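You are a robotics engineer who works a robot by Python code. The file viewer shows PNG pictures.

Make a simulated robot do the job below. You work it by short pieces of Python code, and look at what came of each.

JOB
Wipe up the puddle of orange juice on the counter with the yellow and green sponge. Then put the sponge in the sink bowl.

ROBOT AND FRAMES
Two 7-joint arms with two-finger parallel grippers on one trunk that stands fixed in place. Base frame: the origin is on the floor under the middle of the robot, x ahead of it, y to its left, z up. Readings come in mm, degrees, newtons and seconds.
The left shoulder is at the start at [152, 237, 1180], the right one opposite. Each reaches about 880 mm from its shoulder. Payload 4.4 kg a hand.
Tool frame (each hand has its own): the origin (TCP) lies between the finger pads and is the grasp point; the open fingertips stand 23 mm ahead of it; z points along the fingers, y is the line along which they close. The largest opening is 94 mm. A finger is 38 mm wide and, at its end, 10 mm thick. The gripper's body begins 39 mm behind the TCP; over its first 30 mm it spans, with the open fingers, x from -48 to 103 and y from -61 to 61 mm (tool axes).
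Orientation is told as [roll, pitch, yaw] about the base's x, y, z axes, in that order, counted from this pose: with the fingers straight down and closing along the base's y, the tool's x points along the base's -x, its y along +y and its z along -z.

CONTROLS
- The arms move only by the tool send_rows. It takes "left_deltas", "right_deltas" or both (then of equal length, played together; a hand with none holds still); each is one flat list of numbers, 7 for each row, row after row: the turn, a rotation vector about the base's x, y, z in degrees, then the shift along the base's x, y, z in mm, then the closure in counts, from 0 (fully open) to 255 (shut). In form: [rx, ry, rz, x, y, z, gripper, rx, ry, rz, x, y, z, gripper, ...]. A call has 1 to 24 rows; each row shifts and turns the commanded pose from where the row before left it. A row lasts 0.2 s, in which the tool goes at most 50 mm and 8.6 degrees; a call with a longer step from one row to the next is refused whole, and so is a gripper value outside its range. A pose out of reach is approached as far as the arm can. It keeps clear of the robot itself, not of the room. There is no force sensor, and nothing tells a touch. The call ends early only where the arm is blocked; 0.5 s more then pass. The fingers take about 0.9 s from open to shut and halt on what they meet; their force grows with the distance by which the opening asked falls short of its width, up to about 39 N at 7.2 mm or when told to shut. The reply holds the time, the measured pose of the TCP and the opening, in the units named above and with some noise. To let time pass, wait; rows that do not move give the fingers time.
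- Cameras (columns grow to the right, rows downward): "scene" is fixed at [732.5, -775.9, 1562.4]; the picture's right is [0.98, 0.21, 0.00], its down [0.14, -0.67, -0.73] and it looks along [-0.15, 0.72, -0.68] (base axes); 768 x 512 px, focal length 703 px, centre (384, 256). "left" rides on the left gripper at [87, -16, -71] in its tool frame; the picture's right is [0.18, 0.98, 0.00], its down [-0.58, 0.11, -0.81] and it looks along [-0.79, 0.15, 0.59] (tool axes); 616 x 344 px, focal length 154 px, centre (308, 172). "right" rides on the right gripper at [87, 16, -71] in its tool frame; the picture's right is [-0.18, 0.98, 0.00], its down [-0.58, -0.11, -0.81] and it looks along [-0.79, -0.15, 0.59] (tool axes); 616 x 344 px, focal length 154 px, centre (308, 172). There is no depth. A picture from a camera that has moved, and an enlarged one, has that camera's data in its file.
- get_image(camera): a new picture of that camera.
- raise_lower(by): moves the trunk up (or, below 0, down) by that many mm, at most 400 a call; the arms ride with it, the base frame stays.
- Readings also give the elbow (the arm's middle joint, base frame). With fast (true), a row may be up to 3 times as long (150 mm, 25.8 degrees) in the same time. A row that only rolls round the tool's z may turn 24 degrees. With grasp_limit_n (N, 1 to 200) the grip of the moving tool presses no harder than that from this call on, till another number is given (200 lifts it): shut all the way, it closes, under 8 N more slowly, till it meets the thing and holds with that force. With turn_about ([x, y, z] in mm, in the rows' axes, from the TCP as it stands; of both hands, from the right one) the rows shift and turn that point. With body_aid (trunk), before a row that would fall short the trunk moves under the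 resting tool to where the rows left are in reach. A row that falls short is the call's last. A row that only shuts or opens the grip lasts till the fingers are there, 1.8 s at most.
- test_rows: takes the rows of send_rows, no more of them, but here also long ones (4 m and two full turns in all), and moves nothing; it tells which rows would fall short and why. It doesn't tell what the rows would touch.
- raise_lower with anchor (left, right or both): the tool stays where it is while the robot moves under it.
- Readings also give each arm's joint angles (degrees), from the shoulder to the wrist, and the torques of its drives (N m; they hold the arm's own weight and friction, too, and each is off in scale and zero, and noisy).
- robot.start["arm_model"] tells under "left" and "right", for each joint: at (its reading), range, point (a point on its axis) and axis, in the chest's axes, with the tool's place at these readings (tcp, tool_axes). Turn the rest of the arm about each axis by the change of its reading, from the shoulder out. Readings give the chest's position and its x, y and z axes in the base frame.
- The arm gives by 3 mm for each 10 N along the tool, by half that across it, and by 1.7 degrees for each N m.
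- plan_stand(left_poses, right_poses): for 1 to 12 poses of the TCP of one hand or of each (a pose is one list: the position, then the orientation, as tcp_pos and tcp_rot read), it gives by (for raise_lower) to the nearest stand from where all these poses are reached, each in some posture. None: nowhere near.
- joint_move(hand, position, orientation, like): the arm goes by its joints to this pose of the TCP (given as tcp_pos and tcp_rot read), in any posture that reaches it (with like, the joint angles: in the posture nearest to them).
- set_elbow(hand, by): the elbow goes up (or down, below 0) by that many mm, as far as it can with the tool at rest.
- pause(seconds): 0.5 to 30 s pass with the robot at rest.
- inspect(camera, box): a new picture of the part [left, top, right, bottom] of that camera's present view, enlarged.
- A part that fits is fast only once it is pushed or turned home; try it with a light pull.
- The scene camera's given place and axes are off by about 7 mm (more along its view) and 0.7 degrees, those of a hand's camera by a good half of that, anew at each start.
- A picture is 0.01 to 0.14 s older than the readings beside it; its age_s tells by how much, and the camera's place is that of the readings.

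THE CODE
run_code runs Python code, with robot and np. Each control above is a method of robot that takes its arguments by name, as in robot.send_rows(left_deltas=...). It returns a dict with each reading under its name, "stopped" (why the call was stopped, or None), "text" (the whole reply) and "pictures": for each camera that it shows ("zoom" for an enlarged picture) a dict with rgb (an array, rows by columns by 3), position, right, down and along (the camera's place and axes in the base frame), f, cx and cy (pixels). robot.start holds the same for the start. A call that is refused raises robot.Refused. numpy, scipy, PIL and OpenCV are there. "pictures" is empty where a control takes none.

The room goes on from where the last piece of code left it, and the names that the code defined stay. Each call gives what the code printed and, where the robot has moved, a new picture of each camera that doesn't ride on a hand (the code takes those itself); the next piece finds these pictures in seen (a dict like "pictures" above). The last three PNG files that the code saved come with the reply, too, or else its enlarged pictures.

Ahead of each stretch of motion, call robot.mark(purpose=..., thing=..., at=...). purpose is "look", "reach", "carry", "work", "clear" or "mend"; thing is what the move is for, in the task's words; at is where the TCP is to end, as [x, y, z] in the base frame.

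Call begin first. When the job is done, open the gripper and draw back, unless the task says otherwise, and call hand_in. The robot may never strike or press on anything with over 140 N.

Request:
begin()

```text
The code runs in /workdir/runs/start0.
clock: 0.0
left_tcp_pos: [626.3, 73.0, 1156.4]
left_tcp_rot: [0.0, -0.1, -0.1]
left_gripper_width: 93.8
left_joint angles: [104.0, 50.3, -58.9, 98.1, -81.6, 104.2, -107.6]
left_joint torques: [25.23, 10.07, 14.49, -1.21, 0.05, 0.04, 0.15]
left_elbow: [497.1, 386.1, 1229.2]
right_tcp_pos: [422.7, -319.9, 1220.2]
right_tcp_rot: [-0.1, 0.0, 0.1]
right_gripper_width: 94.0
right_joint angles: [64.3, 93.0, -6.1, 130.8, -57.6, 113.3, -114.6]
right_joint torques: [10.19, 12.21, 6.04, -3.59, 0.0, -0.1, 0.13]
right_elbow: [270.8, -591.4, 1229.0]
trunk travel left (down, up): [-175.0, 213.0]
chest position: [104.9, 1.2, 1167.4]
chest axes: [[0.9576, 0.0, -0.2881], [0.0, 1.0, 0.0], [0.2881, 0.0, 0.9576]]
at 0 s; pictures: scene
```

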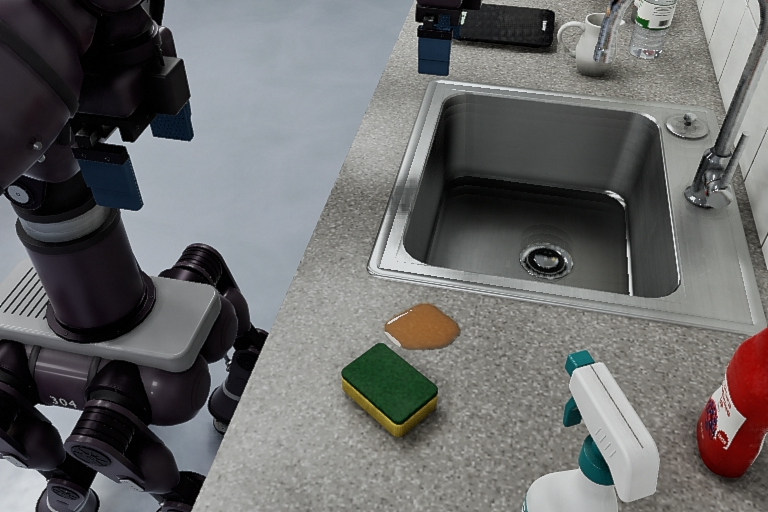

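```python
from PIL import Image
print(robot.start.keys())
print(robot.start['text'])
print(robot.start['arm_model'])
def show(p,name,scale=1):
    im=Image.fromarray(np.asarray(p['rgb']).astype(np.uint8))
    if scale!=1: im=im.resize((int(im.width*scale),int(im.height*scale)),Image.LANCZOS)
    im.save(name)
def cam(p): return {k:np.round(v,4) if k!='rgb' else None for k,v in p.items() if k!='rgb'}
S0=robot.start['pictures']['scene']; print(cam(S0))
L0=robot.get_image(camera='left')['pictures']['left']; R0=robot.get_image(camera='right')['pictures']['right']
print(cam(L0),cam(R0))
show(L0,'l0.png',2);show(R0,'r0.png',2)
Z0=robot.inspect(camera='scene',box=[320,280,500,450])['pictures']['zoom'];show(Z0,'z0.png');print(cam(Z0),Z0['rgb'].shape)
```

```text
dict_keys(['stopped', 'text', 'clock', 'left_tcp_pos', 'left_tcp_rot', 'left_gripper_width', 'left_joint angles', 'left_joint torques', 'left_elbow', 'right_tcp_pos', 'right_tcp_rot', 'right_gripper_width', 'right_joint angles', 'right_joint torques', 'right_elbow', 'trunk travel left (down, up)', 'chest position', 'chest axes', 'pictures', 'arm_model'])
clock: 0.0
left_tcp_pos: [626.3, 73.0, 1156.4]
left_tcp_rot: [0.0, -0.1, -0.1]
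left_gripper_width: 93.8
left_joint angles: [104.0, 50.3, -58.9, 98.1, -81.6, 104.2, -107.6]
left_joint torques: [25.23, 10.07, 14.49, -1.21, 0.05, 0.04, 0.15]
left_elbow: [497.1, 386.1, 1229.2]
right_tcp_pos: [422.7, -319.9, 1220.2]
right_tcp_rot: [-0.1, 0.0, 0.1]
right_gripper_width: 94.0
right_joint angles: [64.3, 93.0, -6.1, 130.8, -57.6, 113.3, -114.6]
right_joint torques: [10.19, 12.21, 6.04, -3.59, 0.0, -0.1, 0.13]
right_elbow: [270.8, -591.4, 1229.0]
trunk travel left (down, up): [-175.0, 213.0]
chest position: [104.9, 1.2, 1167.4]
chest axes: [[0.9576, 0.0, -0.2881], [0.0, 1.0, 0.0], [0.2881, 0.0, 0.9576]]
{'left': {'at': [104.01, 50.26, -58.94, 98.14, -81.61, 104.22, -107.63], 'range': [[-66.0, 170.0], [-23.0, 147.0], [-147.0, 147.0], [2.0, 144.0], [-164.0, 164.0], [-115.0, 115.0], [-172.0, 172.0]], 'point': [[20.0, 170.8, 0.0], [41.2, 236.8, 25.9], [132.5, 288.6, 65.8], [356.0, 382.0, 170.8], [406.2, 290.5, 219.0], [455.6, 73.4, 294.2], [471.5, 73.4, 241.6]], 'axis': [[0.0, -0.9553, -0.2955], [-0.2422, -0.2867, 0.9269], [-0.813, -0.4614, -0.3551], [0.4806, -0.1876, -0.8566], [-0.2101, 0.9238, -0.3202], [0.9124, 0.303, 0.2753], [-0.2889, 0.0001, 0.9574]], 'slides': [False, False, False, False, False, False, False], 'tcp': [502.4, 73.3, 139.1], 'tool_axes': [[-0.9574, -0.0001, -0.2889], [-0.0001, 1.0, -0.0002], [0.2889, -0.0001, -0.9574]]}, 'right': {'at': [64.31, 92.99, -6.11, 130.77, -57.63, 113.34, -114.63], 'range': [[-66.0, 170.0], [-23.0, 147.0], [-147.0, 147.0], [2.0, 144.0], [-164.0, 164.0], [-115.0, 115.0], [-172.0, 172.0]], 'point': [[20.0, -170.8, 0.0], [39.7, -241.1, 11.8], [64.5, -348.7, 32.6], [139.1, -590.9, 106.6], [183.1, -515.8, 181.8], [242.5, -319.7, 296.8], [258.3, -319.7, 244.1]], 'axis': [[0.0, -0.9553, 0.2955], [-0.4335, -0.2663, -0.8609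], [0.221, -0.9576, 0.1849], [-0.8226, -0.0812, 0.5629], [0.2525, 0.8347, 0.4894], [-0.8707, 0.4166, -0.2613], [0.2874, 0.0, -0.9578]], 'slides': [False, False, False, False, False, False, False], 'tcp': [289.0, -319.7, 141.7], 'tool_axes': [[-0.9578, -0.0002, -0.2874], [-0.0002, 1.0, -0.0001], [0.2874, 0.0, -0.9578]]}}
{'position': array([ 732.5, -775.9, 1562.4]), 'right': array([0.9786, 0.2059, 0.    ]), 'down': array([ 0.1402, -0.6663, -0.7324]), 'along': array([-0.1508,  0.7167, -0.6809]), 'f': np.float64(703.4), 'cx': np.float64(384.0), 'cy': np.float64(256.0), 'age_s': np.float64(0.044)}
{'position': array([ 538.7,   59.5, 1226.9]), 'right': array([-1.835e-01,  9.830e-01, -1.000e-04]), 'down': array([0.5819, 0.1087, 0.806 ]), 'along': array([ 0.7924,  0.1479, -0.5919]), 'f': np.float64(154.3), 'cx': np.float64(308.0), 'cy': np.float64(172.0), 'age_s': np.float64(0.018)} {'position': array([ 334.9, -302.4, 1292.3]), 'right': array([0.1848, 0.9827, 0.    ]), 'down': array([ 0.5815, -0.1095,  0.8062]), 'along': array([ 0.7923, -0.149 , -0.5917]), 'f': np.float64(154.3), 'cx': np.float64(308.0), 'cy': np.float64(172.0), 'age_s': np.float64(0.045)}
{'position': array([ 732.5, -775.9, 1562.4]), 'right': array([0.9786, 0.2059, 0.    ]), 'down': array([ 0.1402, -0.6663, -0.7324]), 'along': array([-0.1508,  0.7167, -0.6809]), 'f': np.float64(2118.3), 'cx': np.float64(305.7), 'cy': np.float64(-72.3), 'age_s': np.float64(0.044)} (512, 768, 3)
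at 0 s; pictures: l0.png, r0.png, z0.png
```

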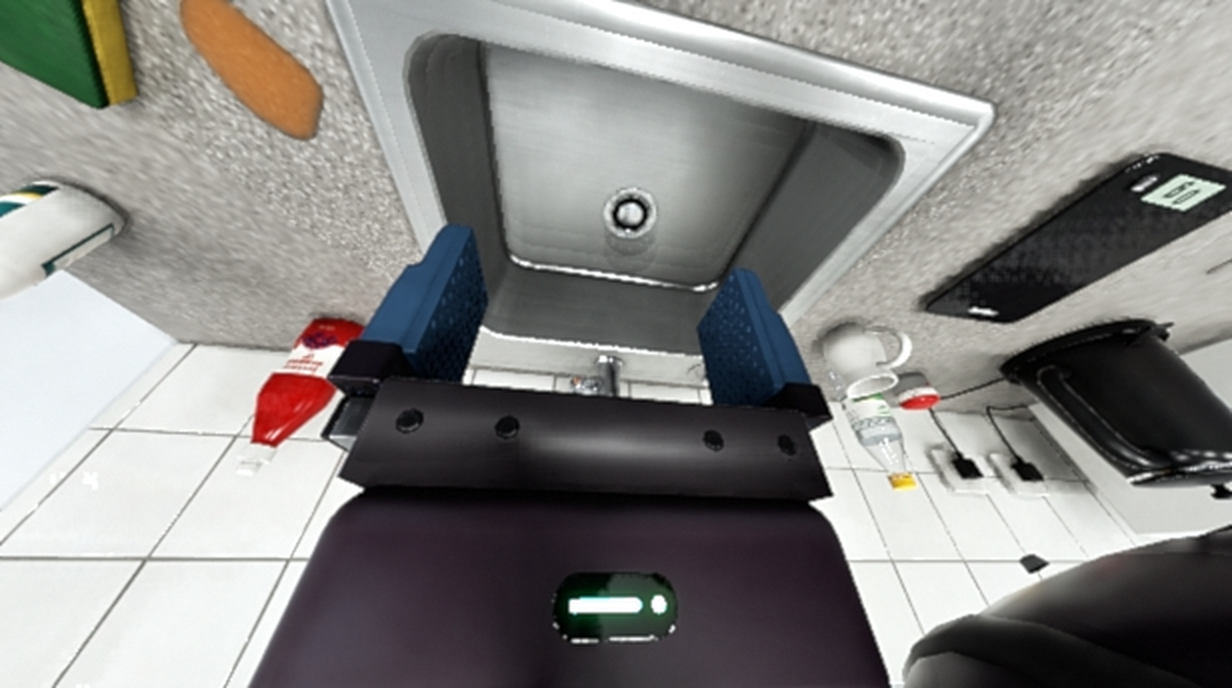

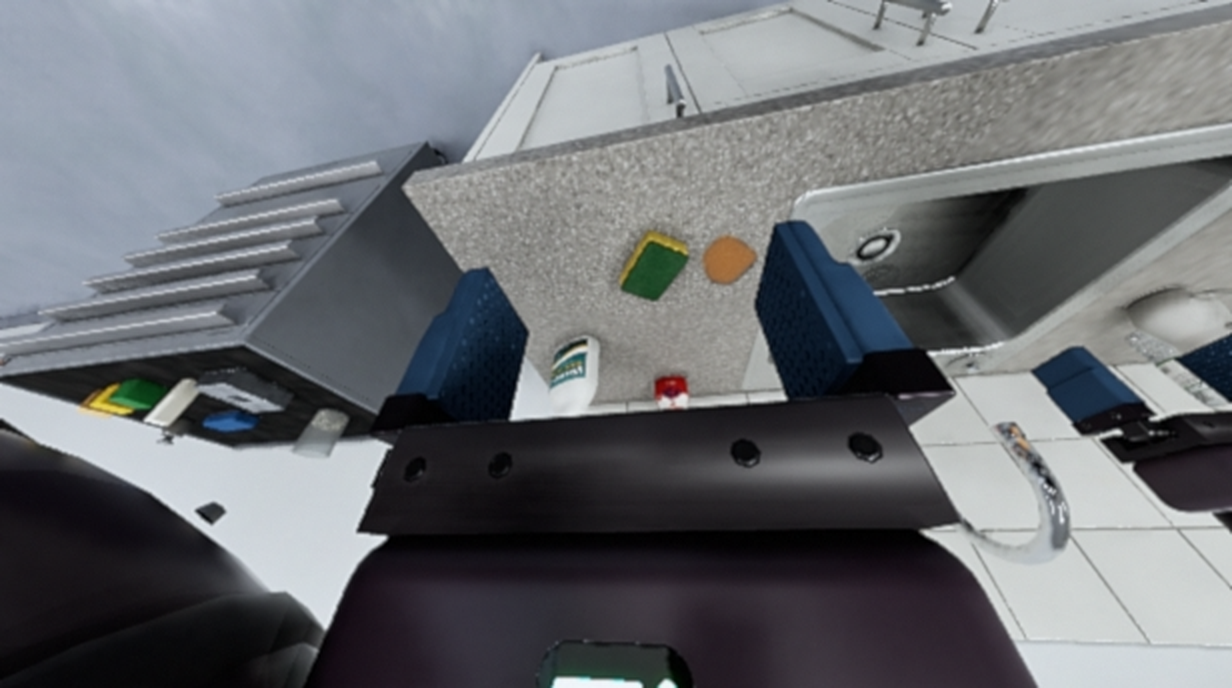

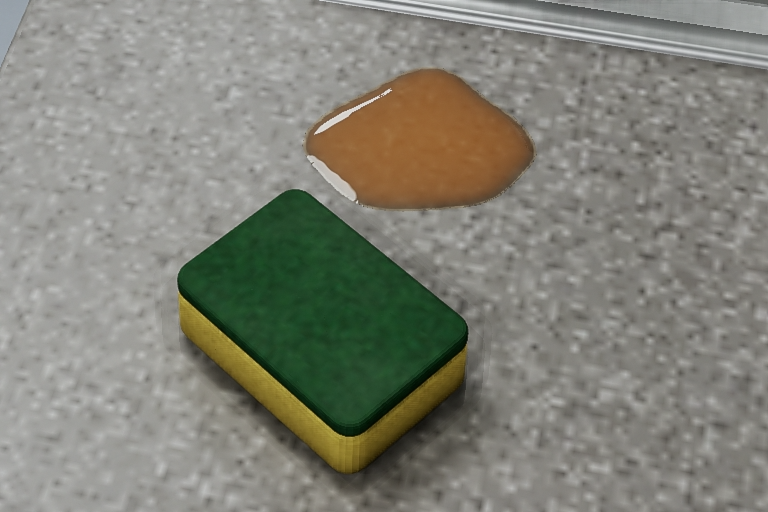

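```python
ZR=robot.inspect(camera='right',box=[295,100,395,160])['pictures']['zoom'];show(ZR,'zr.png');print(cam(ZR),ZR['rgb'].shape)
ZL=robot.inspect(camera='left',box=[0,0,180,100])['pictures']['zoom'];show(ZL,'zl.png');print(cam(ZL),ZL['rgb'].shape)
show(S0,'s0.png',2)
```

```text
{'position': array([ 334.9, -302.4, 1292.3]), 'right': array([0.1848, 0.9827, 0.    ]), 'down': array([ 0.5815, -0.1095,  0.8062]), 'along': array([ 0.7923, -0.149 , -0.5917]), 'f': np.float64(884.9), 'cx': np.float64(95.9), 'cy': np.float64(412.8), 'age_s': np.float64(0.045)} (344, 616, 3)
{'position': array([ 538.7,   59.5, 1226.9]), 'right': array([-1.835e-01,  9.830e-01, -1.000e-04]), 'down': array([0.5819, 0.1087, 0.806 ]), 'along': array([ 0.7924,  0.1479, -0.5919]), 'f': np.float64(528.2), 'cx': np.float64(1054.0), 'cy': np.float64(588.6), 'age_s': np.float64(0.018)} (344, 616, 3)
at 0 s; pictures: zr.png, zl.png, s0.png
```

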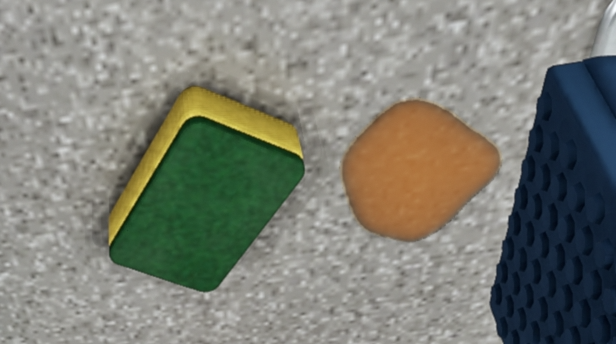

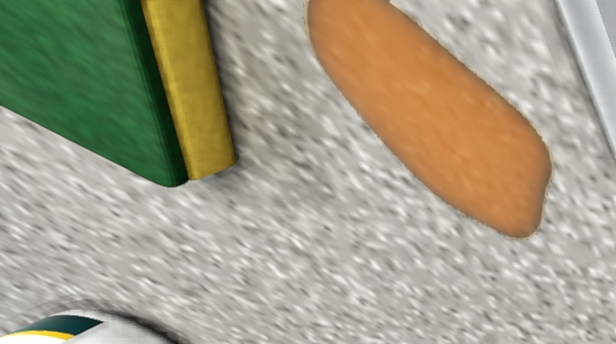

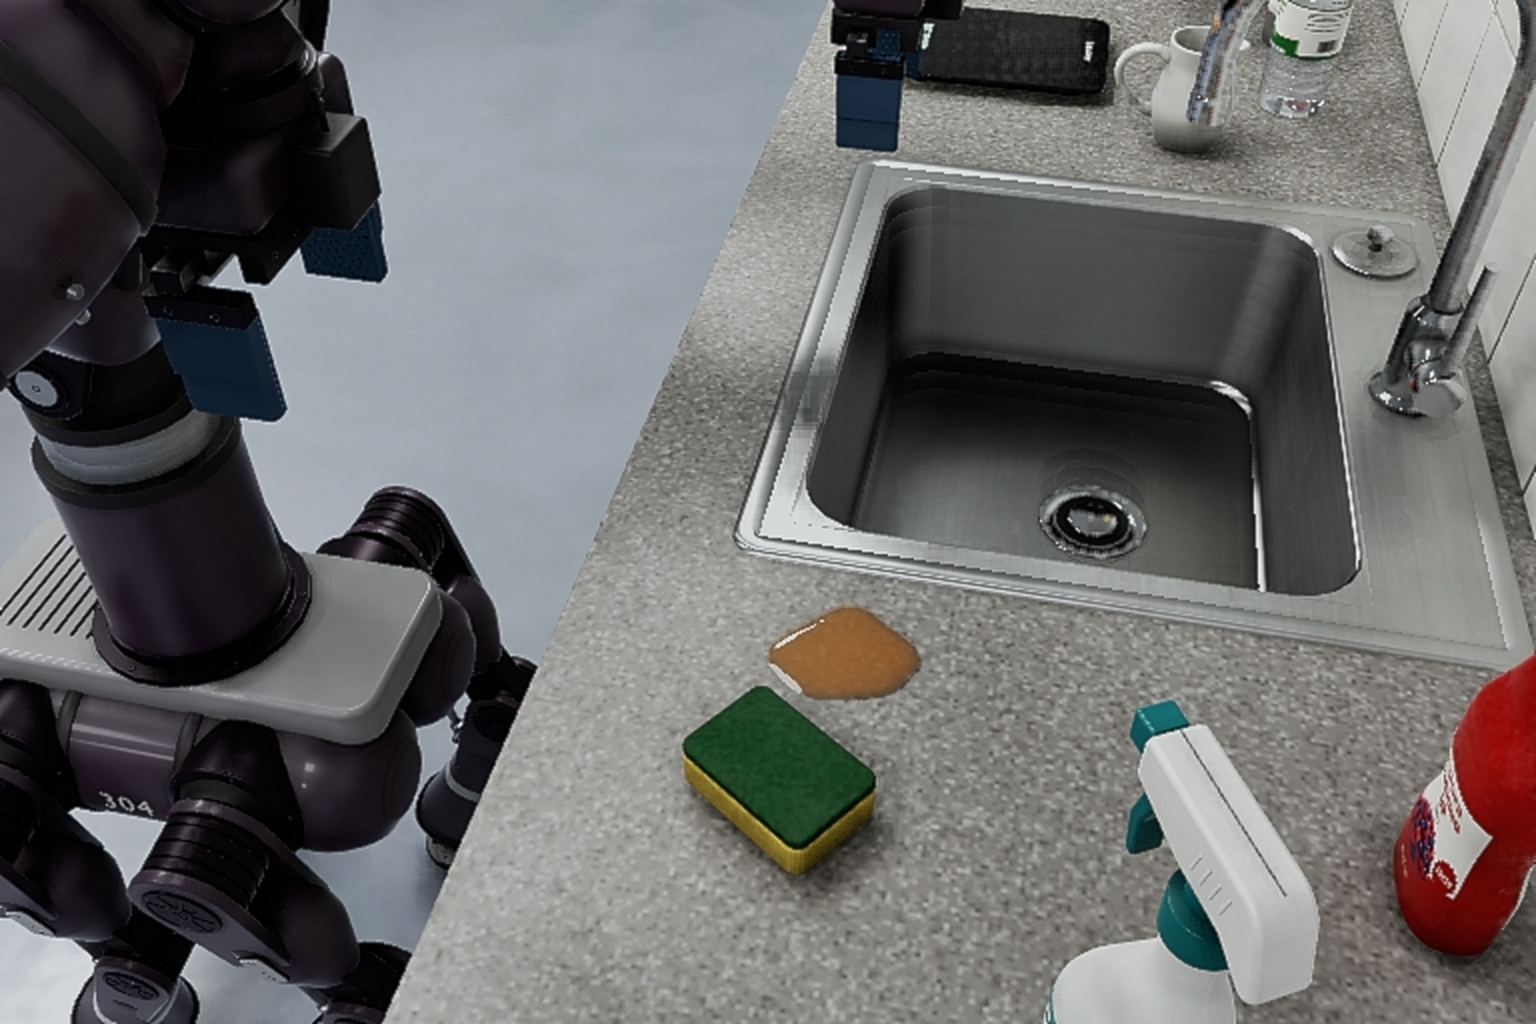

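```python
def ray(p,u,v):
    d=np.array(p['along'])+np.array(p['right'])*(u-p['cx'])/p['f']+np.array(p['down'])*(v-p['cy'])/p['f']
    return np.array(p['position'],float),d/np.linalg.norm(d)
def onz(p,u,v,z):
    o,d=ray(p,u,v); return o+d*(z-o[2])/d[2]
def tri(*rs):
    A=np.zeros((3,3));b=np.zeros(3)
    for o,d in rs:
        M=np.eye(3)-np.outer(d,d);A+=M;b+=M@o
    x=np.linalg.solve(A,b)
    return np.round(x,1),[round(float(np.linalg.norm(np.cross(x-o,d))),1) for o,d in rs]
def proj(p,X):
    d=np.array(X,float)-p['position'];z=d@p['along']
    return np.array([p['cx']+p['f']*(d@p['right'])/z,p['cy']+p['f']*(d@p['down'])/z])
# sponge top corners (virtual sharp)
sc={'A':(296,183),'B':(172,276),'C':(349,433),'D':(474,329)}
rc={'A':(308,161),'B':(191,112),'C':(105,258),'D':(213,296)}
for k in sc: print(k,tri(ray(Z0,*sc[k]),ray(ZR,*rc[k])))
print('D3',tri(ray(Z0,*sc['D']),ray(ZR,*rc['D']),ray(ZL,172,190)))
import cv2
def pud(p):
    im=np.asarray(p['rgb']).astype(np.uint8)
    h=cv2.cvtColor(im,cv2.COLOR_RGB2HSV)
    m=((h[...,0]>5)&(h[...,0]<19)&(h[...,1]>90)&(h[...,2]>70)).astype(np.uint8)
    cs,_=cv2.findContours(m,cv2.RETR_EXTERNAL,cv2.CHAIN_APPROX_NONE)
    c=max(cs,key=cv2.contourArea)
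    return cv2.convexHull(c)[:,0,:]+0.5
for z in (880,900,910,920,930,940):
    out=[]
    for p in (Z0,ZR,ZL):
        P=np.array([onz(p,u,v,z) for u,v in pud(p)])
        out.append(np.round([P[:,0].min(),P[:,0].max(),P[:,1].min(),P[:,1].max()]))
    print(z,*out)
# sink features
print('drain',tri(ray(S0,546,260),ray(L0,315,106.5),ray(R0,438,122.5)))
print('sink corner near-right',tri(ray(S0,368,272),ray(R0,397,98)))
print('sink corner near-left',tri(ray(S0,432,80),ray(L0,497,52)))
```

```text
A (array([ 621.6, -254.7,  937. ]), [4.1, 4.1])
B (array([ 585.7, -307.3,  935. ]), [3.3, 3.3])
C (array([ 663.9, -362.8,  939.9]), [4.3, 4.3])
D (array([ 700.2, -309.2,  941.6]), [6.4, 6.4])
D3 (array([ 697.4, -310.7,  943.9]), [5.9, 7.7, 3.4])
880 [ 609.  705. -218. -135.] [ 642.  745. -223. -137.] [ 626.  721. -270. -184.]
900 [ 613.  706. -234. -154.] [ 627.  725. -227. -145.] [ 621.  710. -251. -170.]
910 [ 615.  706. -242. -164.] [ 620.  715. -229. -149.] [ 619.  705. -242. -163.]
920 [ 617.  707. -251. -173.] [ 612.  705. -231. -153.] [ 616.  700. -232. -156.]
930 [ 618.  707. -259. -182.] [ 605.  695. -233. -157.] [ 614.  695. -223. -149.]
940 [ 620.  707. -267. -192.] [ 598.  685. -235. -161.] [ 611.  689. -213. -142.]
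drain (array([819. , 140.4, 746.1]), [7.9, 6.2, 12.3])
sink corner near-right (array([ 574.5, -121.6,  910.9]), [2.6, 2.6])
sink corner near-left (array([573. , 391.8, 911.5]), [5.2, 5.2])
at 0 s; pictures: none, as the robot has not moved
```

```python
for n,(u,v) in dict(in_near_r=(403,240),in_right_n=(430,266),in_right_f=(655,298),in_far_r=(681,280),in_far_l=(660,125),in_left_f=(640,112),in_left_n=(460,93),in_near_l=(442,105),out_nr=(368,272),out_fr=(760,334),out_mid=(460,289)).items():
    print(n,np.round(onz(S0,u,v,913)))
print('counter edge',np.round(onz(S0,195,505,910)),np.round(onz(S0,410,10,910)))
print('spout',tri(ray(S0,602,60),ray(R0,503,213)))
print('spray base',np.round(onz(R0,288,170,910)))
print('spray nozzle',np.round(onz(S0,578,358,1150)),np.round(onz(S0,578,358,1100)))
for n,(u,v) in dict(bl_far=(625,195),bl_near=(447,183),br_far=(630,290)).items(): print(n,np.round(onz(S0,u,v,750)))
for n,(u,v) in dict(fr=(256,131),fl=(360,144),nl=(405,62),nr=(242,25)).items(): print(n,np.round(onz(L0,u,v,750)))
# check scene cam against fingertips
for X in ([422.7-19,-319.9-47-10,1197.2],[422.7+19,-319.9-47-10,1197.2],[422.7+19,-319.9+47,1197.2],[626.3-19,73-57,1133.4],[626.3+19,73-57,1133.4]): print(X,proj(S0,X)*2)
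print(robot.plan_stand(right_poses=[[643,-308,945,0,0,-35],[660,-170,942,0,0,0],[770,20,785,0,0,0]])['text'])
for pose in ([770,20,785,0,0,0],[750,10,785,0,0,20],[750,20,785,0,0,45],[740,20,785,0,0,0]):
    print(pose,robot.plan_stand(right_poses=[pose])['text'])
```

```text
in_near_r [608. -55. 913.]
in_right_n [653. -99. 913.]
in_right_f [943. -98. 913.]
in_far_r [978. -57. 913.]
in_far_l [979. 323. 913.]
in_left_f [949. 359. 913.]
in_left_n [634. 359. 913.]
in_near_l [608. 311. 913.]
out_nr [ 574. -127.  913.]
out_fr [1063. -134.  913.]
out_mid [ 698. -133.  913.]
counter edge [ 480. -481.  910.] [481. 695. 910.]
spout (array([ 838.5,  144.8, 1121.2]), [11.9, 11.9])
spray base [ 818. -477.  910.]
spray nozzle [ 806. -421. 1150.] [ 814. -378. 1100.]
bl_far [959. 336. 750.]
bl_near [628. 304. 750.]
br_far [957.  82. 750.]
fr [953. -66. 750.]
fl [942. 356. 750.]
nl [646. 341. 750.]
nr [650. -72. 750.]
[403.7, -376.9, 1197.2] [191.01198436 404.89310382]
[441.7, -376.9, 1197.2] [275.73049769 416.78823407]
[441.7, -272.9, 1197.2] [378.05065619 278.37277342]
[607.3, 16, 1133.4] [832.90272028 142.1074699 ]
[645.3, 16, 1133.4] [893.26668629 148.266006  ]
by: None
[770, 20, 785, 0, 0, 0] by: None
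[750, 10, 785, 0, 0, 20] by: None
[750, 20, 785, 0, 0, 45] by: None
[740, 20, 785, 0, 0, 0] by: 0.0
at 0 s; pictures: scene
```

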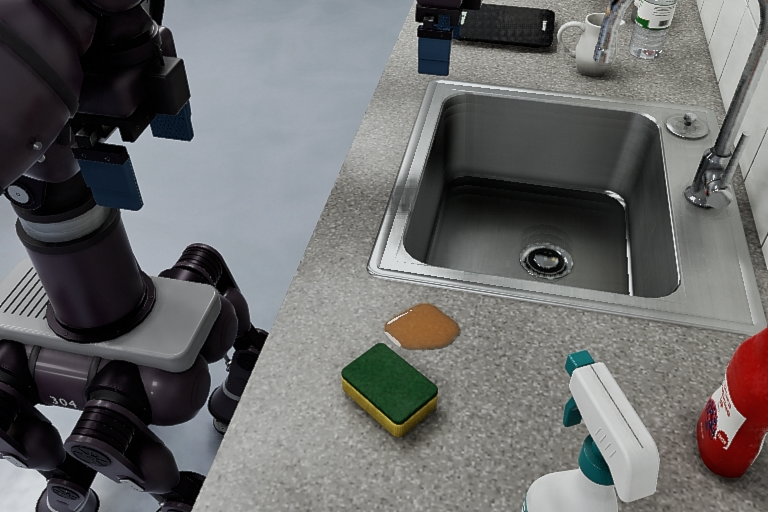

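```python
from scipy.spatial.transform import Rotation as Ro
from scipy.interpolate import CubicSpline, PchipInterpolator
cmd=np.array([422.7,-319.9,1220.2,0,0,0.0]); grip=0
def rot(p): return Ro.from_euler('xyz',p[3:6],degrees=True)
def rows_from(poses,g,start=None):
    prev=np.array(cmd if start is None else start,float);out=[]
    for i,p in enumerate(poses):
        p=np.array(p,float)
        rv=(rot(p)*rot(prev).inv()).as_rotvec(degrees=True)
        gi=g[i] if hasattr(g,'__len__') else g
        out+=[*map(float,rv),*map(float,p[:3]-prev[:3]),int(gi)];prev=p
    return out
def smooth(wps,n,start=None,ease=0.25):
    W=np.array([cmd if start is None else start]+[list(w) for w in wps],float)
    s=np.r_[0,np.cumsum(np.maximum(np.linalg.norm(np.diff(W[:,:3],axis=0),axis=1),3*np.linalg.norm(np.diff(W[:,3:],axis=0),axis=1)))];s/=s[-1]
    f=PchipInterpolator(s,W,axis=0)
    t=np.linspace(0,1,1001);v=np.clip(np.minimum(t,1-t)/ease,0.15,1);u=np.r_[0,np.cumsum((v[1:]+v[:-1])/2)];u/=u[-1]
    return f(np.interp(np.arange(1,n+1)/n,t,u))
def go(poses,g=None,**k):
    global cmd,grip
    if g is None: g=grip
    r=robot.send_rows(right_deltas=rows_from(poses,g),**k)
    cmd=np.array(poses[-1],float);grip=g[-1] if hasattr(g,'__len__') else g
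    print('cmd',np.round(cmd,1),'stopped',r['stopped'])
    for k in ('clock','right_tcp_pos','right_tcp_rot','right_gripper_width','right_joint angles','right_joint torques','right_elbow','chest position','left_tcp_pos'): print(' ',k,r.get(k))
    return r
for end in ([720,0,782,0,0,-60],[725,10,782,0,0,-45],[720,0,782,0,0,-90],[745,5,782,0,0,-30]):
    hi=list(end);hi[2]=985
    print(end,robot.test_rows(right_deltas=rows_from([[643,-305,1020,0,0,-35],[643,-305,945,0,0,-35],[660,-270,945,0,0,0],[660,-168,942,0,0,0],[660,-168,985,0,0,0],hi,end],0))['text'])
```

```text
[720, 0, 782, 0, 0, -60] every row is in reach
[725, 10, 782, 0, 0, -45] every row is in reach
[720, 0, 782, 0, 0, -90] every row is in reach
[745, 5, 782, 0, 0, -30] every row is in reach
at 0 s; pictures: scene
```

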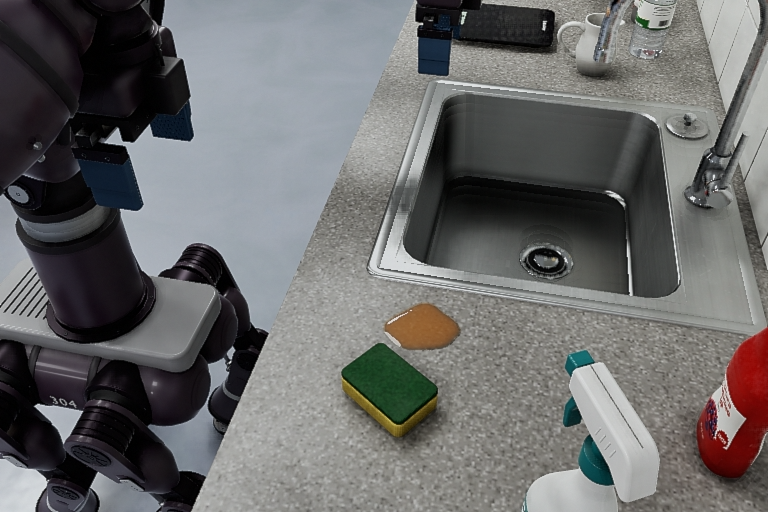

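```python
robot.mark(purpose='reach',thing='yellow and green sponge',at=[642,-306,945])
P=smooth([[600,-309,1080,0,0,-29],[642,-306,1000,0,0,-35]],11)
r=go(P,0)
R1=robot.get_image(camera='right')['pictures']['right'];show(R1,'r1.png',2);print(cam(R1))
Z1=robot.inspect(camera='scene',box=[320,250,500,450])['pictures']['zoom'];show(Z1,'z1.png')
ZR1=robot.inspect(camera='right',box=[220,20,460,170])['pictures']['zoom'];show(ZR1,'zr1.png',2)
```

```text
cmd [ 642. -306. 1000.    0.    0.  -35.] stopped None
  clock 2.8
  right_tcp_pos [641.2, -306.1, 999.7]
  right_tcp_rot [-0.1, 0.2, -35.0]
  right_gripper_width 94.0
  right_joint angles [70.7, 70.8, -46.0, 103.1, -95.2, 95.9, -98.8]
  right_joint torques [18.35, 12.83, 9.29, 1.73, -0.02, -0.22, -0.02]
  right_elbow [381.2, -534.2, 1129.1]
  chest position [105.0, 1.3, 1167.0]
  left_tcp_pos [626.0, 73.2, 1156.8]
{'position': array([ 579.5, -242.5, 1071.8]), 'right': array([ 0.7143,  0.6998, -0.0008]), 'down': array([ 0.4156, -0.4233,  0.805 ]), 'along': array([ 0.563 , -0.5753, -0.5933]), 'f': np.float64(154.3), 'cx': np.float64(308.0), 'cy': np.float64(172.0), 'age_s': np.float64(0.026)}
at 3 s; pictures: scene, r1.png, z1.png, zr1.png
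```

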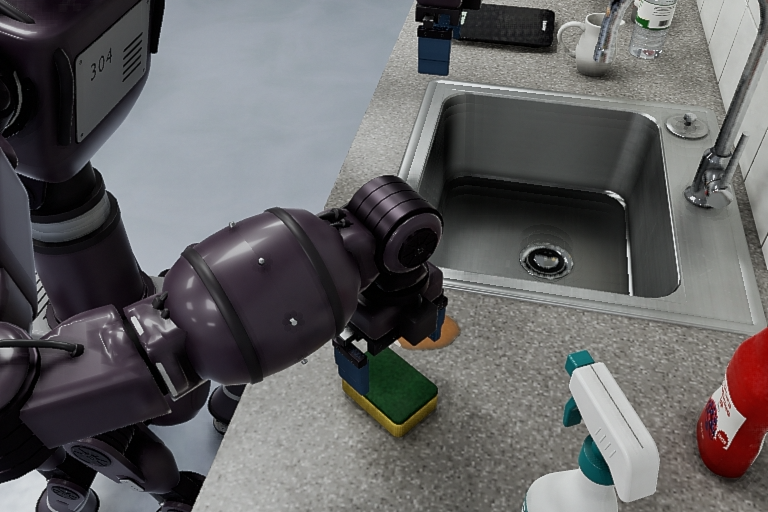

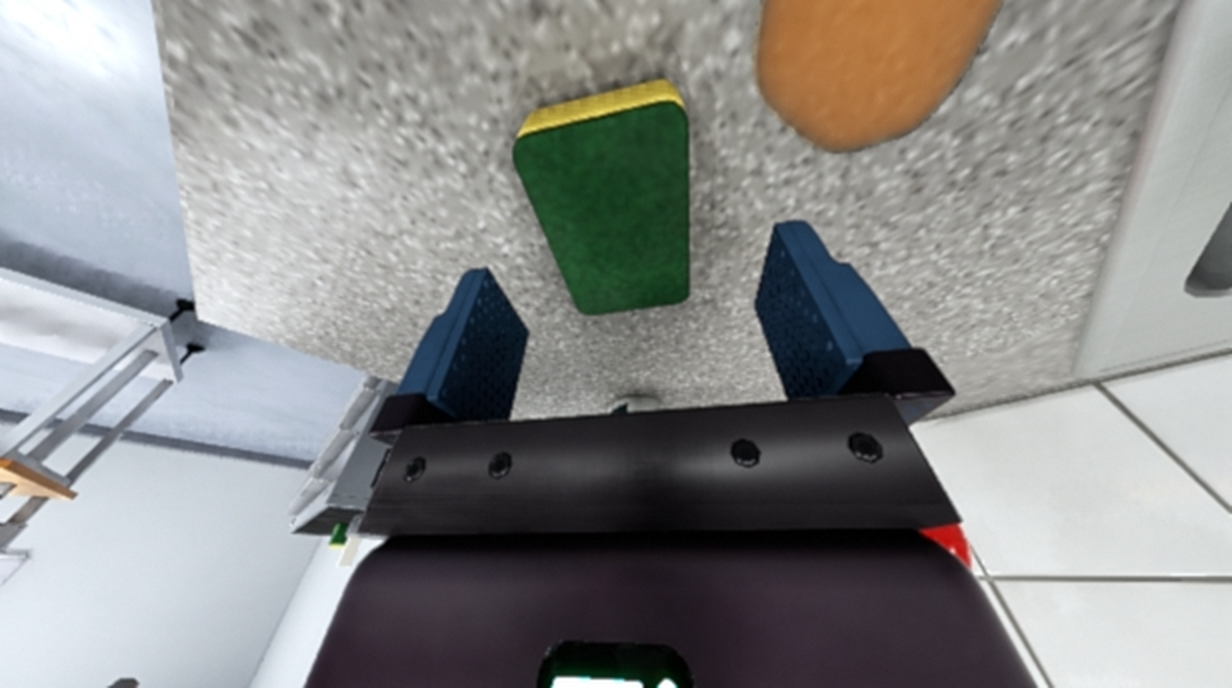

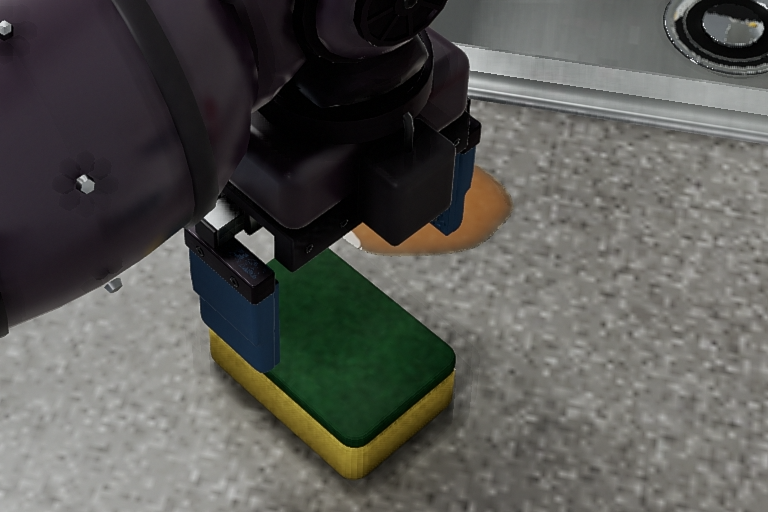

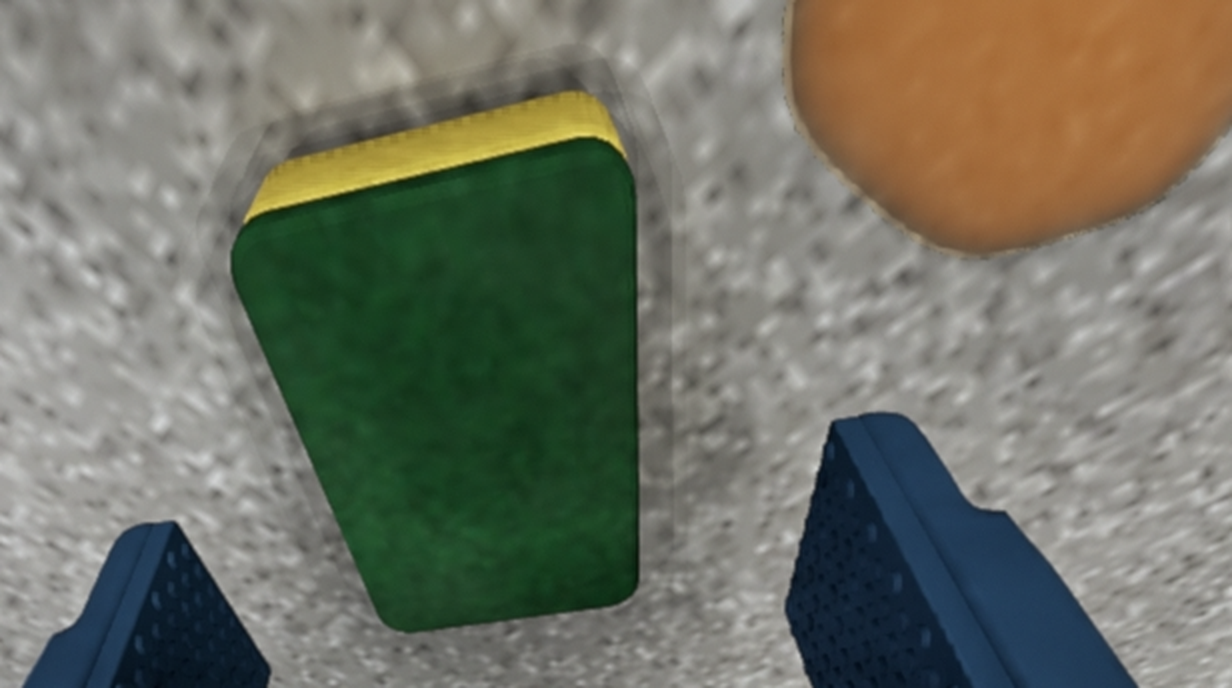

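```python
r1={'A':(636/2,146/2),'B':(221/2,241/2),'C':(389/2,635/2),'D':(639/2,600/2)}
for k in r1:
    print(k,tri(ray(ZR1,*r1[k]),ray(ZR,*rc[k])),tri(ray(ZR1,*r1[k]),ray(Z0,sc[k][0]-5.4,sc[k][1]-6)))
for z in (935,940,945):
    Q=np.array([onz(ZR1,*r1[k],z) for k in 'ABCD']);print(z,np.round(Q.mean(0),1),np.round(np.linalg.norm(Q-np.roll(Q,1,0),axis=1),1),np.degrees(np.arctan2(*((Q[2]+Q[3]-Q[0]-Q[1])[[1,0]]))))
    Q=np.array([onz(Z0,sc[k][0]-5.4,sc[k][1]-6,z) for k in 'ABCD']);print('  scene',np.round(Q.mean(0),1),np.round(np.linalg.norm(Q-np.roll(Q,1,0),axis=1),1),np.degrees(np.arctan2(*((Q[2]+Q[3]-Q[0]-Q[1])[[1,0]]))))
# fingertips in the hand picture
T=np.array(r['right_tcp_pos']);Rm=Ro.from_euler('xyz',r['right_tcp_rot'],degrees=True).as_matrix()@np.diag([-1,1,-1])
for t in ([19,47,23],[-19,47,23],[19,-47,23],[-19,-47,23]): print(t,2*proj(ZR1,T+Rm@t))
# thickness
top=onz(Z0,349-5.4,426-6,940)
for h in (26,28,30,32): print(h,proj(Z0,top-[0,0,h])+[5.4,6])
```

```text
A (array([ 624.2, -251.5,  938.2]), [0.2, 0.2]) (array([ 620.7, -253.5,  936.7]), [4.3, 4.3])
B (array([ 584.2, -305.6,  942.1]), [0.9, 0.9]) (array([ 583.4, -309.5,  936.7]), [1.6, 1.6])
C (array([ 663.5, -359.3,  945.6]), [0.7, 0.7]) (array([ 662.9, -364.3,  941.9]), [3.8, 3.8])
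D (array([ 700. , -304.6,  947.2]), [0.5, 0.5]) (array([ 698.8, -309.2,  941.6]), [5.5, 5.5])
935 [ 648.1 -310.4  935. ] [104.1  70.9 105.   71.5] -34.55972753759849
  scene [ 638.  -308.6  935. ] [94.7 64.1 94.  63.7] -34.744244186824105
940 [ 645.6 -307.9  940. ] [100.3  68.3 101.2  68.8] -34.55972753759849
  scene [ 638.7 -312.3  940. ] [93.9 63.6 93.2 63.1] -34.744244186824076
945 [ 643.1 -305.4  945. ] [96.5 65.7 97.3 66.2] -34.559727537598484
  scene [ 639.5 -316.1  945. ] [93.1 63.1 92.5 62.6] -34.74424418682404
[19, 47, 23] [752.42568134 427.85972417]
[-19, 47, 23] [725.95760096 602.55030264]
[19, -47, 23] [172.54951359 520.15476048]
[-19, -47, 23] [265.30097553 660.10007185]
26 [348.10026216 468.24109681]
28 [348.03311208 471.40616036]
30 [347.9662053  474.55975646]
32 [347.89954049 477.70194733]
at 3 s; pictures: none, as the robot has not moved
```

```python
from scipy.optimize import least_squares
def toolR(rpy): return Ro.from_euler('xyz',rpy,degrees=True).as_matrix()@np.diag([-1,1,-1])
def corr(p,e):
    B=np.array([p['right'],p['down'],p['along']]).T
    B2=B@Ro.from_rotvec(np.radians(e[3:6])).as_matrix()
    q=dict(p);q['position']=np.array(p['position'])+B@e[:3];q['right'],q['down'],q['along']=B2.T
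    return q
T1=np.array(r['right_tcp_pos']);R1m=toolR(r['right_tcp_rot'])
T0=np.array([422.7,-319.9,1220.2]);R0m=toolR([-0.1,0,0.1])
TL=np.array([626.3,73.0,1156.4]);RL=toolR([0,-0.1,-0.1])
ft={(19,47,23):(833/2,420/2),(-19,47,23):(786/2,609/2),(19,-47,23):(175/2,521/2),(-19,-47,23):(271/2,673/2)}
def corners(s):
    cx,cy,z,a,L,W=s[:6];u=np.array([np.cos(np.radians(a)),np.sin(np.radians(a)),0]);v=np.array([-u[1],u[0],0]);c=np.array([cx,cy,z])
    return {'A':c-u*L/2+v*W/2,'B':c-u*L/2-v*W/2,'C':c+u*L/2-v*W/2,'D':c+u*L/2+v*W/2}
def res(x):
    er,es,s=x[:6],x[6:12],x[12:];o=[]
    C=corners(s)
    for k in C:
        o+=list((proj(corr(ZR1,er),C[k])-r1[k])/2)+list((proj(corr(ZR,er),C[k])-rc[k])/3)+list((proj(corr(Z0,es),C[k])-sc[k])/3)
    for t,uv in ft.items(): o+=list((proj(corr(ZR1,er),T1+R1m@np.array(t))-uv)/2.5)
    for X,uv in ((T0+R0m@[19,-57,23],(193,409)),(T0+R0m@[-19,-57,23],(279,421)),(T0+R0m@[-19,47,23],(381,282)),(TL+RL@[19,-57,23],(838,147)),(TL+RL@[-19,-57,23],(897,151))):
        o+=list((proj(corr(S0,es),X)-np.array(uv)/2)/1.5)
    o+=list((proj(corr(Z1,es),T1+R1m@[-19,-57,23])-[268,373])/4)
    o+=list(er/[4,4,7,.4,.4,.4])+list(es/[6,6,11,.6,.6,.6])
    return np.array(o)
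sol=least_squares(res,np.r_[np.zeros(12),642,-306,940,-35,95,64]);x=sol.x
er,es=x[:6],x[6:12]
print(np.round(er,2),np.round(es,2),np.round(x[12:],1));print(np.round(sol.fun,1))
for z in (905,908,911,914):
    out=[]
    for p in (corr(Z0,es),corr(ZR,er)):
        P=np.array([onz(p,u,v,z) for u,v in pud(p)])
        out.append(np.round([P[:,0].min(),P[:,0].max(),P[:,1].min(),P[:,1].max()]))
    print(z,*out)
print(onz(corr(S0,es),460,289,911),onz(corr(R1,er),1140/2,135/2,911))
```

```text
[-5.65 -2.88 12.    0.16 -0.02 -0.11] [-0.25 -4.29 -1.12 -0.15 -0.02 -0.37] [ 641.6 -312.4  940.6  -34.3   93.1   63.3]
[-0.2 -0.5  0.5  0.7  0.6  0.4 -0.6  0.  -0.   1.4  0.2 -0.3  0.1 -0.1
  0.2 -0.6  0.3 -0.  -0.   0.4 -0.7 -1.8  0.5  0.1 -0.2 -0.4 -0.5  0.7
  0.5 -0.   1.2  0.   0.3 -0.3 -0.2 -0.2 -0.1 -0.  -0.7 -0.3 -0.3  0.5
 -1.4 -0.  -1.4 -0.7  1.7  0.4 -0.  -0.3 -0.  -0.7 -0.1 -0.2 -0.  -0.6]
905 [ 613.  706. -236. -156.] [ 621.  715. -237. -158.]
908 [ 614.  706. -238. -159.] [ 619.  712. -238. -159.]
911 [ 614.  706. -240. -162.] [ 617.  709. -239. -160.]
914 [ 615.  706. -243. -164.] [ 615.  706. -239. -162.]
[ 696.89225467 -127.88477573  911.        ] [ 778.16859006 -132.81161541  911.        ]
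at 3 s; pictures: none, as the robot has not moved
```

```python
robot.mark(purpose='reach',thing='yellow and green sponge',at=[642,-311,945])
P=list(smooth([[642,-310.5,975,0,0,-34.6],[642,-311,945,0,0,-34.4]],5))
r=go(P+[P[-1]],[0]*5+[255],grasp_limit_n=20)
R2=robot.get_image(camera='right')['pictures']['right'];show(R2,'r2.png',2)
Z2=robot.inspect(camera='scene',box=[320,280,500,450])['pictures']['zoom'];show(Z2,'z2.png')
```

```text
cmd [ 642.  -311.   945.     0.     0.   -34.4] stopped None
  clock 7.8
  right_tcp_pos [642.1, -311.4, 945.7]
  right_tcp_rot [0.0, 0.2, -34.4]
  right_gripper_width 35.9
  right_joint angles [66.6, 69.4, -48.1, 101.8, -99.1, 91.0, -100.7]
  right_joint torques [17.08, 12.32, 9.22, 2.57, -0.05, -0.2, 0.04]
  right_elbow [372.0, -532.4, 1104.6]
  chest position [105.2, 1.2, 1167.0]
  left_tcp_pos [626.2, 73.1, 1156.5]
at 8 s; pictures: scene, r2.png, z2.png
```

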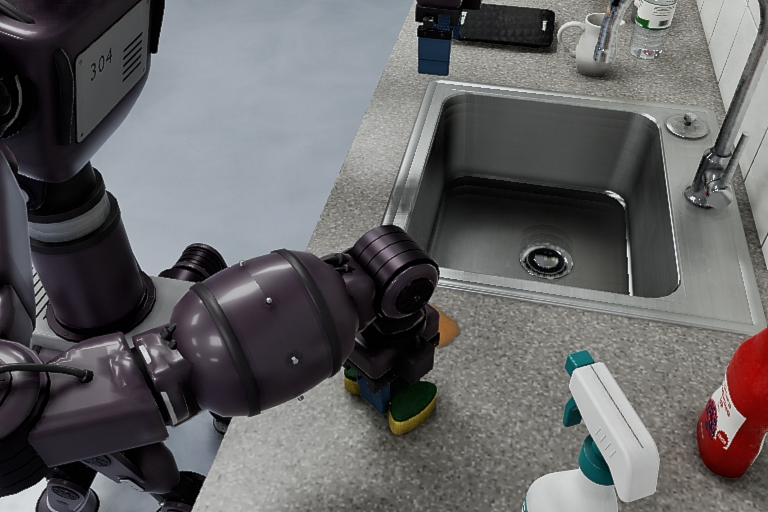

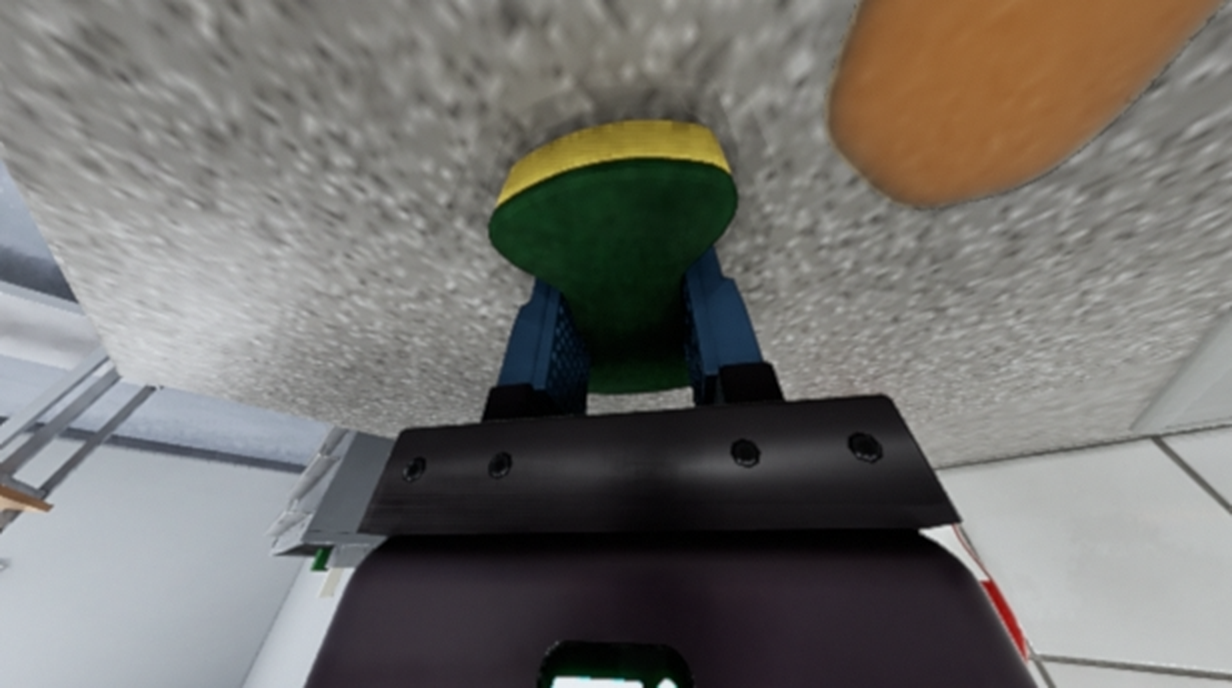

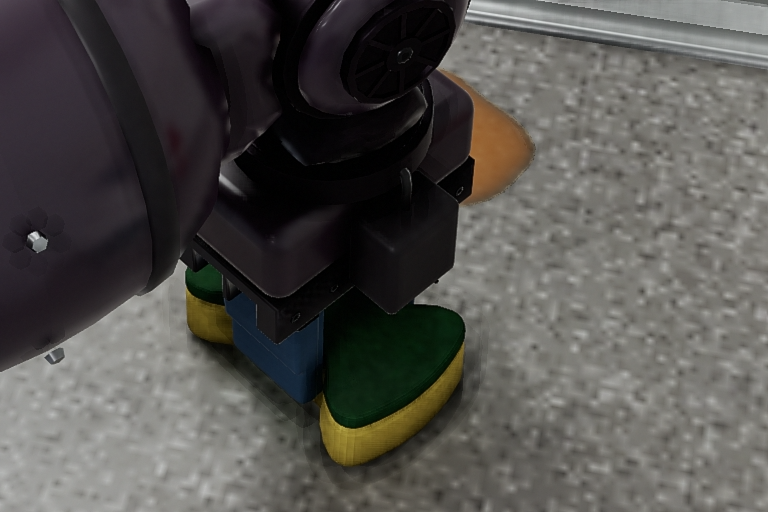

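```python
robot.mark(purpose='work',thing='puddle of orange juice',at=[652,-205,941.5])
P=[[643,-309,948,0,0,-30],[645,-305,950,0,0,-23],[647,-300,950,0,0,-15],[649,-294,948,0,0,-8],[651,-286,945,0,0,-2],[652,-276,942,0,0,0]]
P+=[[652,y,941.5,0,0,0] for y in (-264,-252,-240,-228,-216,-205)]
r=go(P,255,grasp_limit_n=12)
R3=robot.get_image(camera='right')['pictures']['right'];show(R3,'r3.png',2)
Z3=robot.inspect(camera='scene',box=[320,250,500,420])['pictures']['zoom'];show(Z3,'z3.png')
ZL3=robot.inspect(camera='left',box=[0,0,240,134])['pictures']['zoom'];show(ZL3,'zl3.png',2)
```

```text
cmd [ 652.  -205.   941.5    0.     0.     0. ] stopped None
  clock 10.8
  right_tcp_pos [651.6, -204.4, 941.9]
  right_tcp_rot [0.2, 0.0, -0.1]
  right_gripper_width 51.7
  right_joint angles [73.9, 57.7, -53.4, 100.7, -102.2, 93.6, -124.3]
  right_joint torques [20.74, 9.93, 9.35, 3.31, 0.12, -0.23, 0.06]
  right_elbow [430.8, -471.3, 1087.1]
  chest position [105.3, 1.3, 1166.9]
  left_tcp_pos [626.3, 73.1, 1156.4]
at 11 s; pictures: scene, r3.png, z3.png, zl3.png
```

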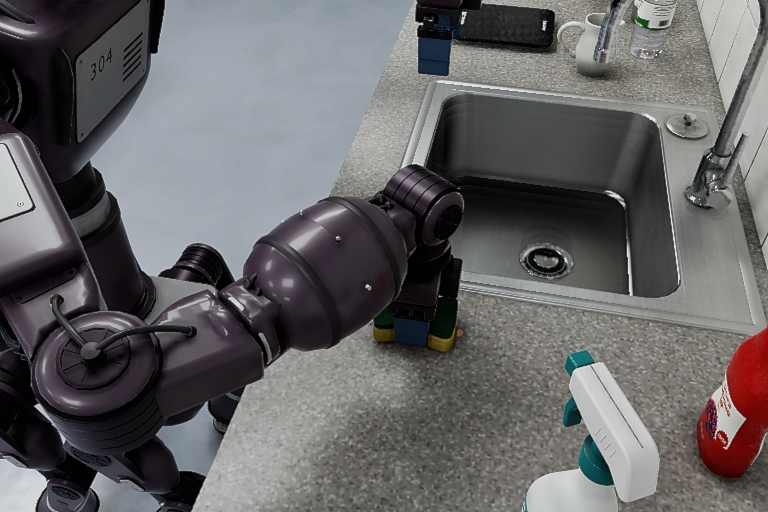

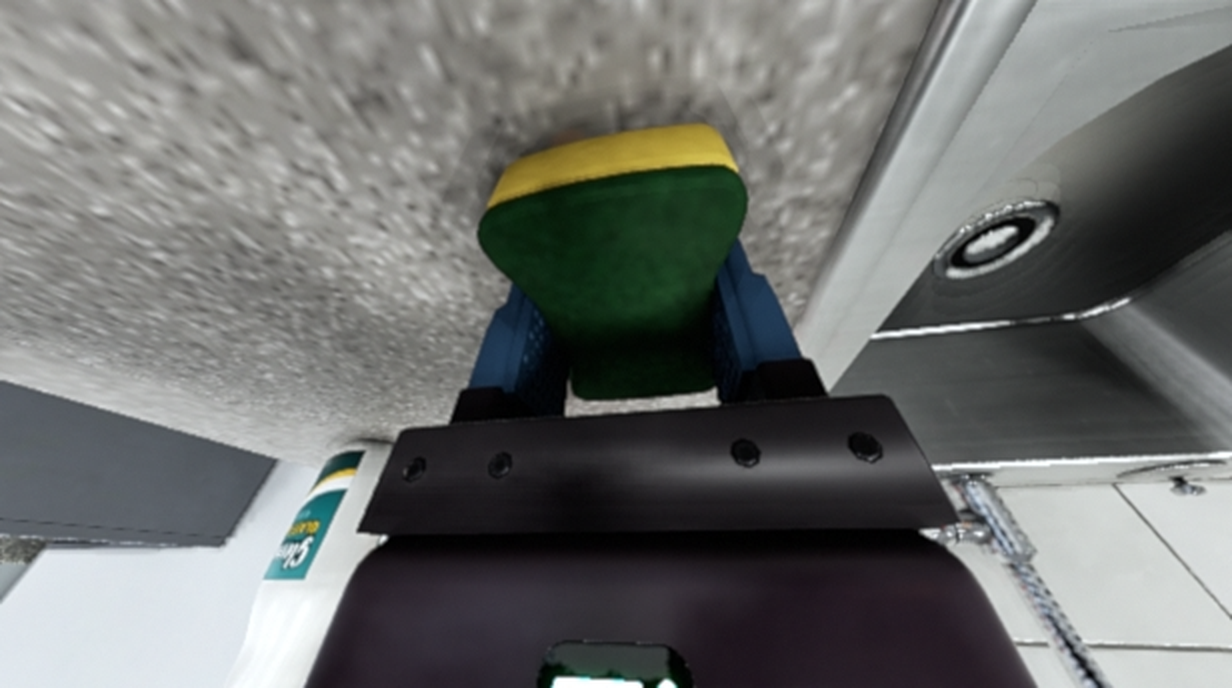

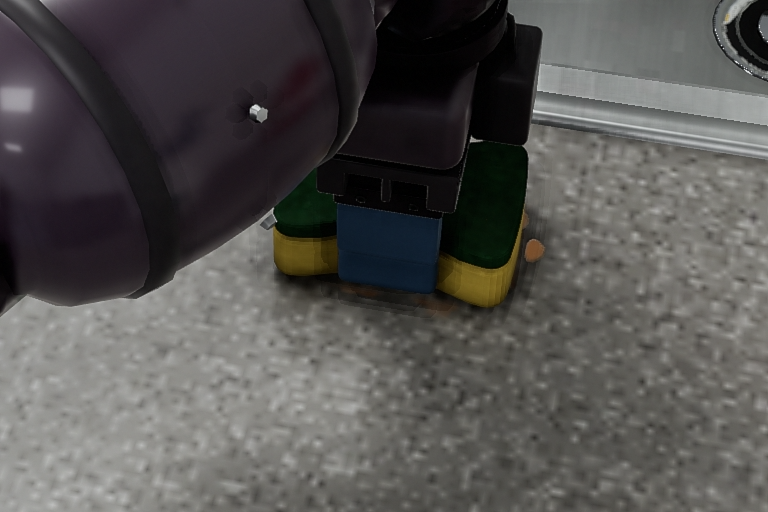

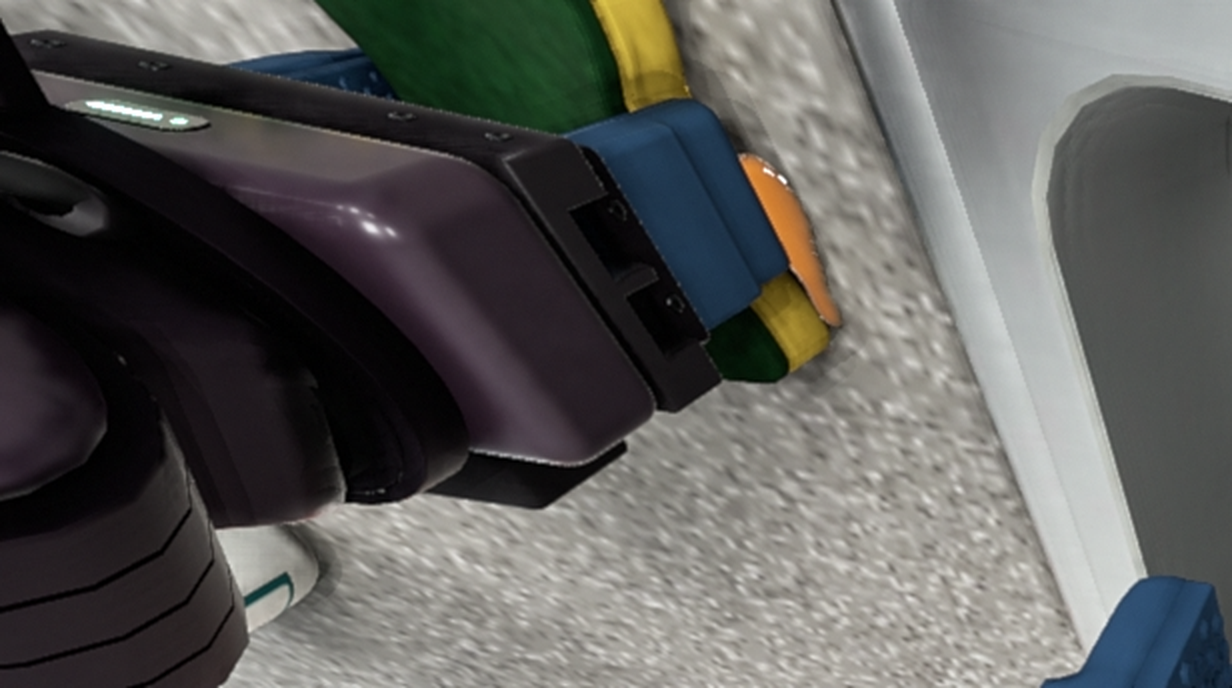

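```python
robot.mark(purpose='work',thing='puddle of orange juice',at=[678,-275,941.5])
xy=[(652,-195),(652,-184),(654,-175),(661,-171),(670,-171),(677,-176),(679,-186),(679,-198),(679,-210),(679,-222),(679,-234),(679,-246),(679,-258),(678,-268),(678,-275)]
r=go([[a,b,941.5,0,0,0] for a,b in xy],255)
R4=robot.get_image(camera='right')['pictures']['right'];show(R4,'r4.png',2)
Z4=robot.inspect(camera='scene',box=[350,270,530,420])['pictures']['zoom'];show(Z4,'z4.png')
ZL4=robot.inspect(camera='left',box=[0,0,240,134])['pictures']['zoom'];show(ZL4,'zl4.png',2)
```

```text
cmd [ 678.  -275.   941.5    0.     0.     0. ] stopped None
  clock 14.2
  right_tcp_pos [678.6, -274.8, 941.4]
  right_tcp_rot [0.0, 0.2, 0.1]
  right_gripper_width 42.4
  right_joint angles [72.6, 62.8, -52.6, 94.6, -100.2, 91.4, -134.8]
  right_joint torques [20.53, 10.88, 9.18, 2.23, 0.0, -0.12, 0.11]
  right_elbow [412.5, -499.1, 1102.1]
  chest position [105.2, 1.1, 1166.9]
  left_tcp_pos [626.2, 72.9, 1156.5]
at 14 s; pictures: scene, r4.png, z4.png, zl4.png
```

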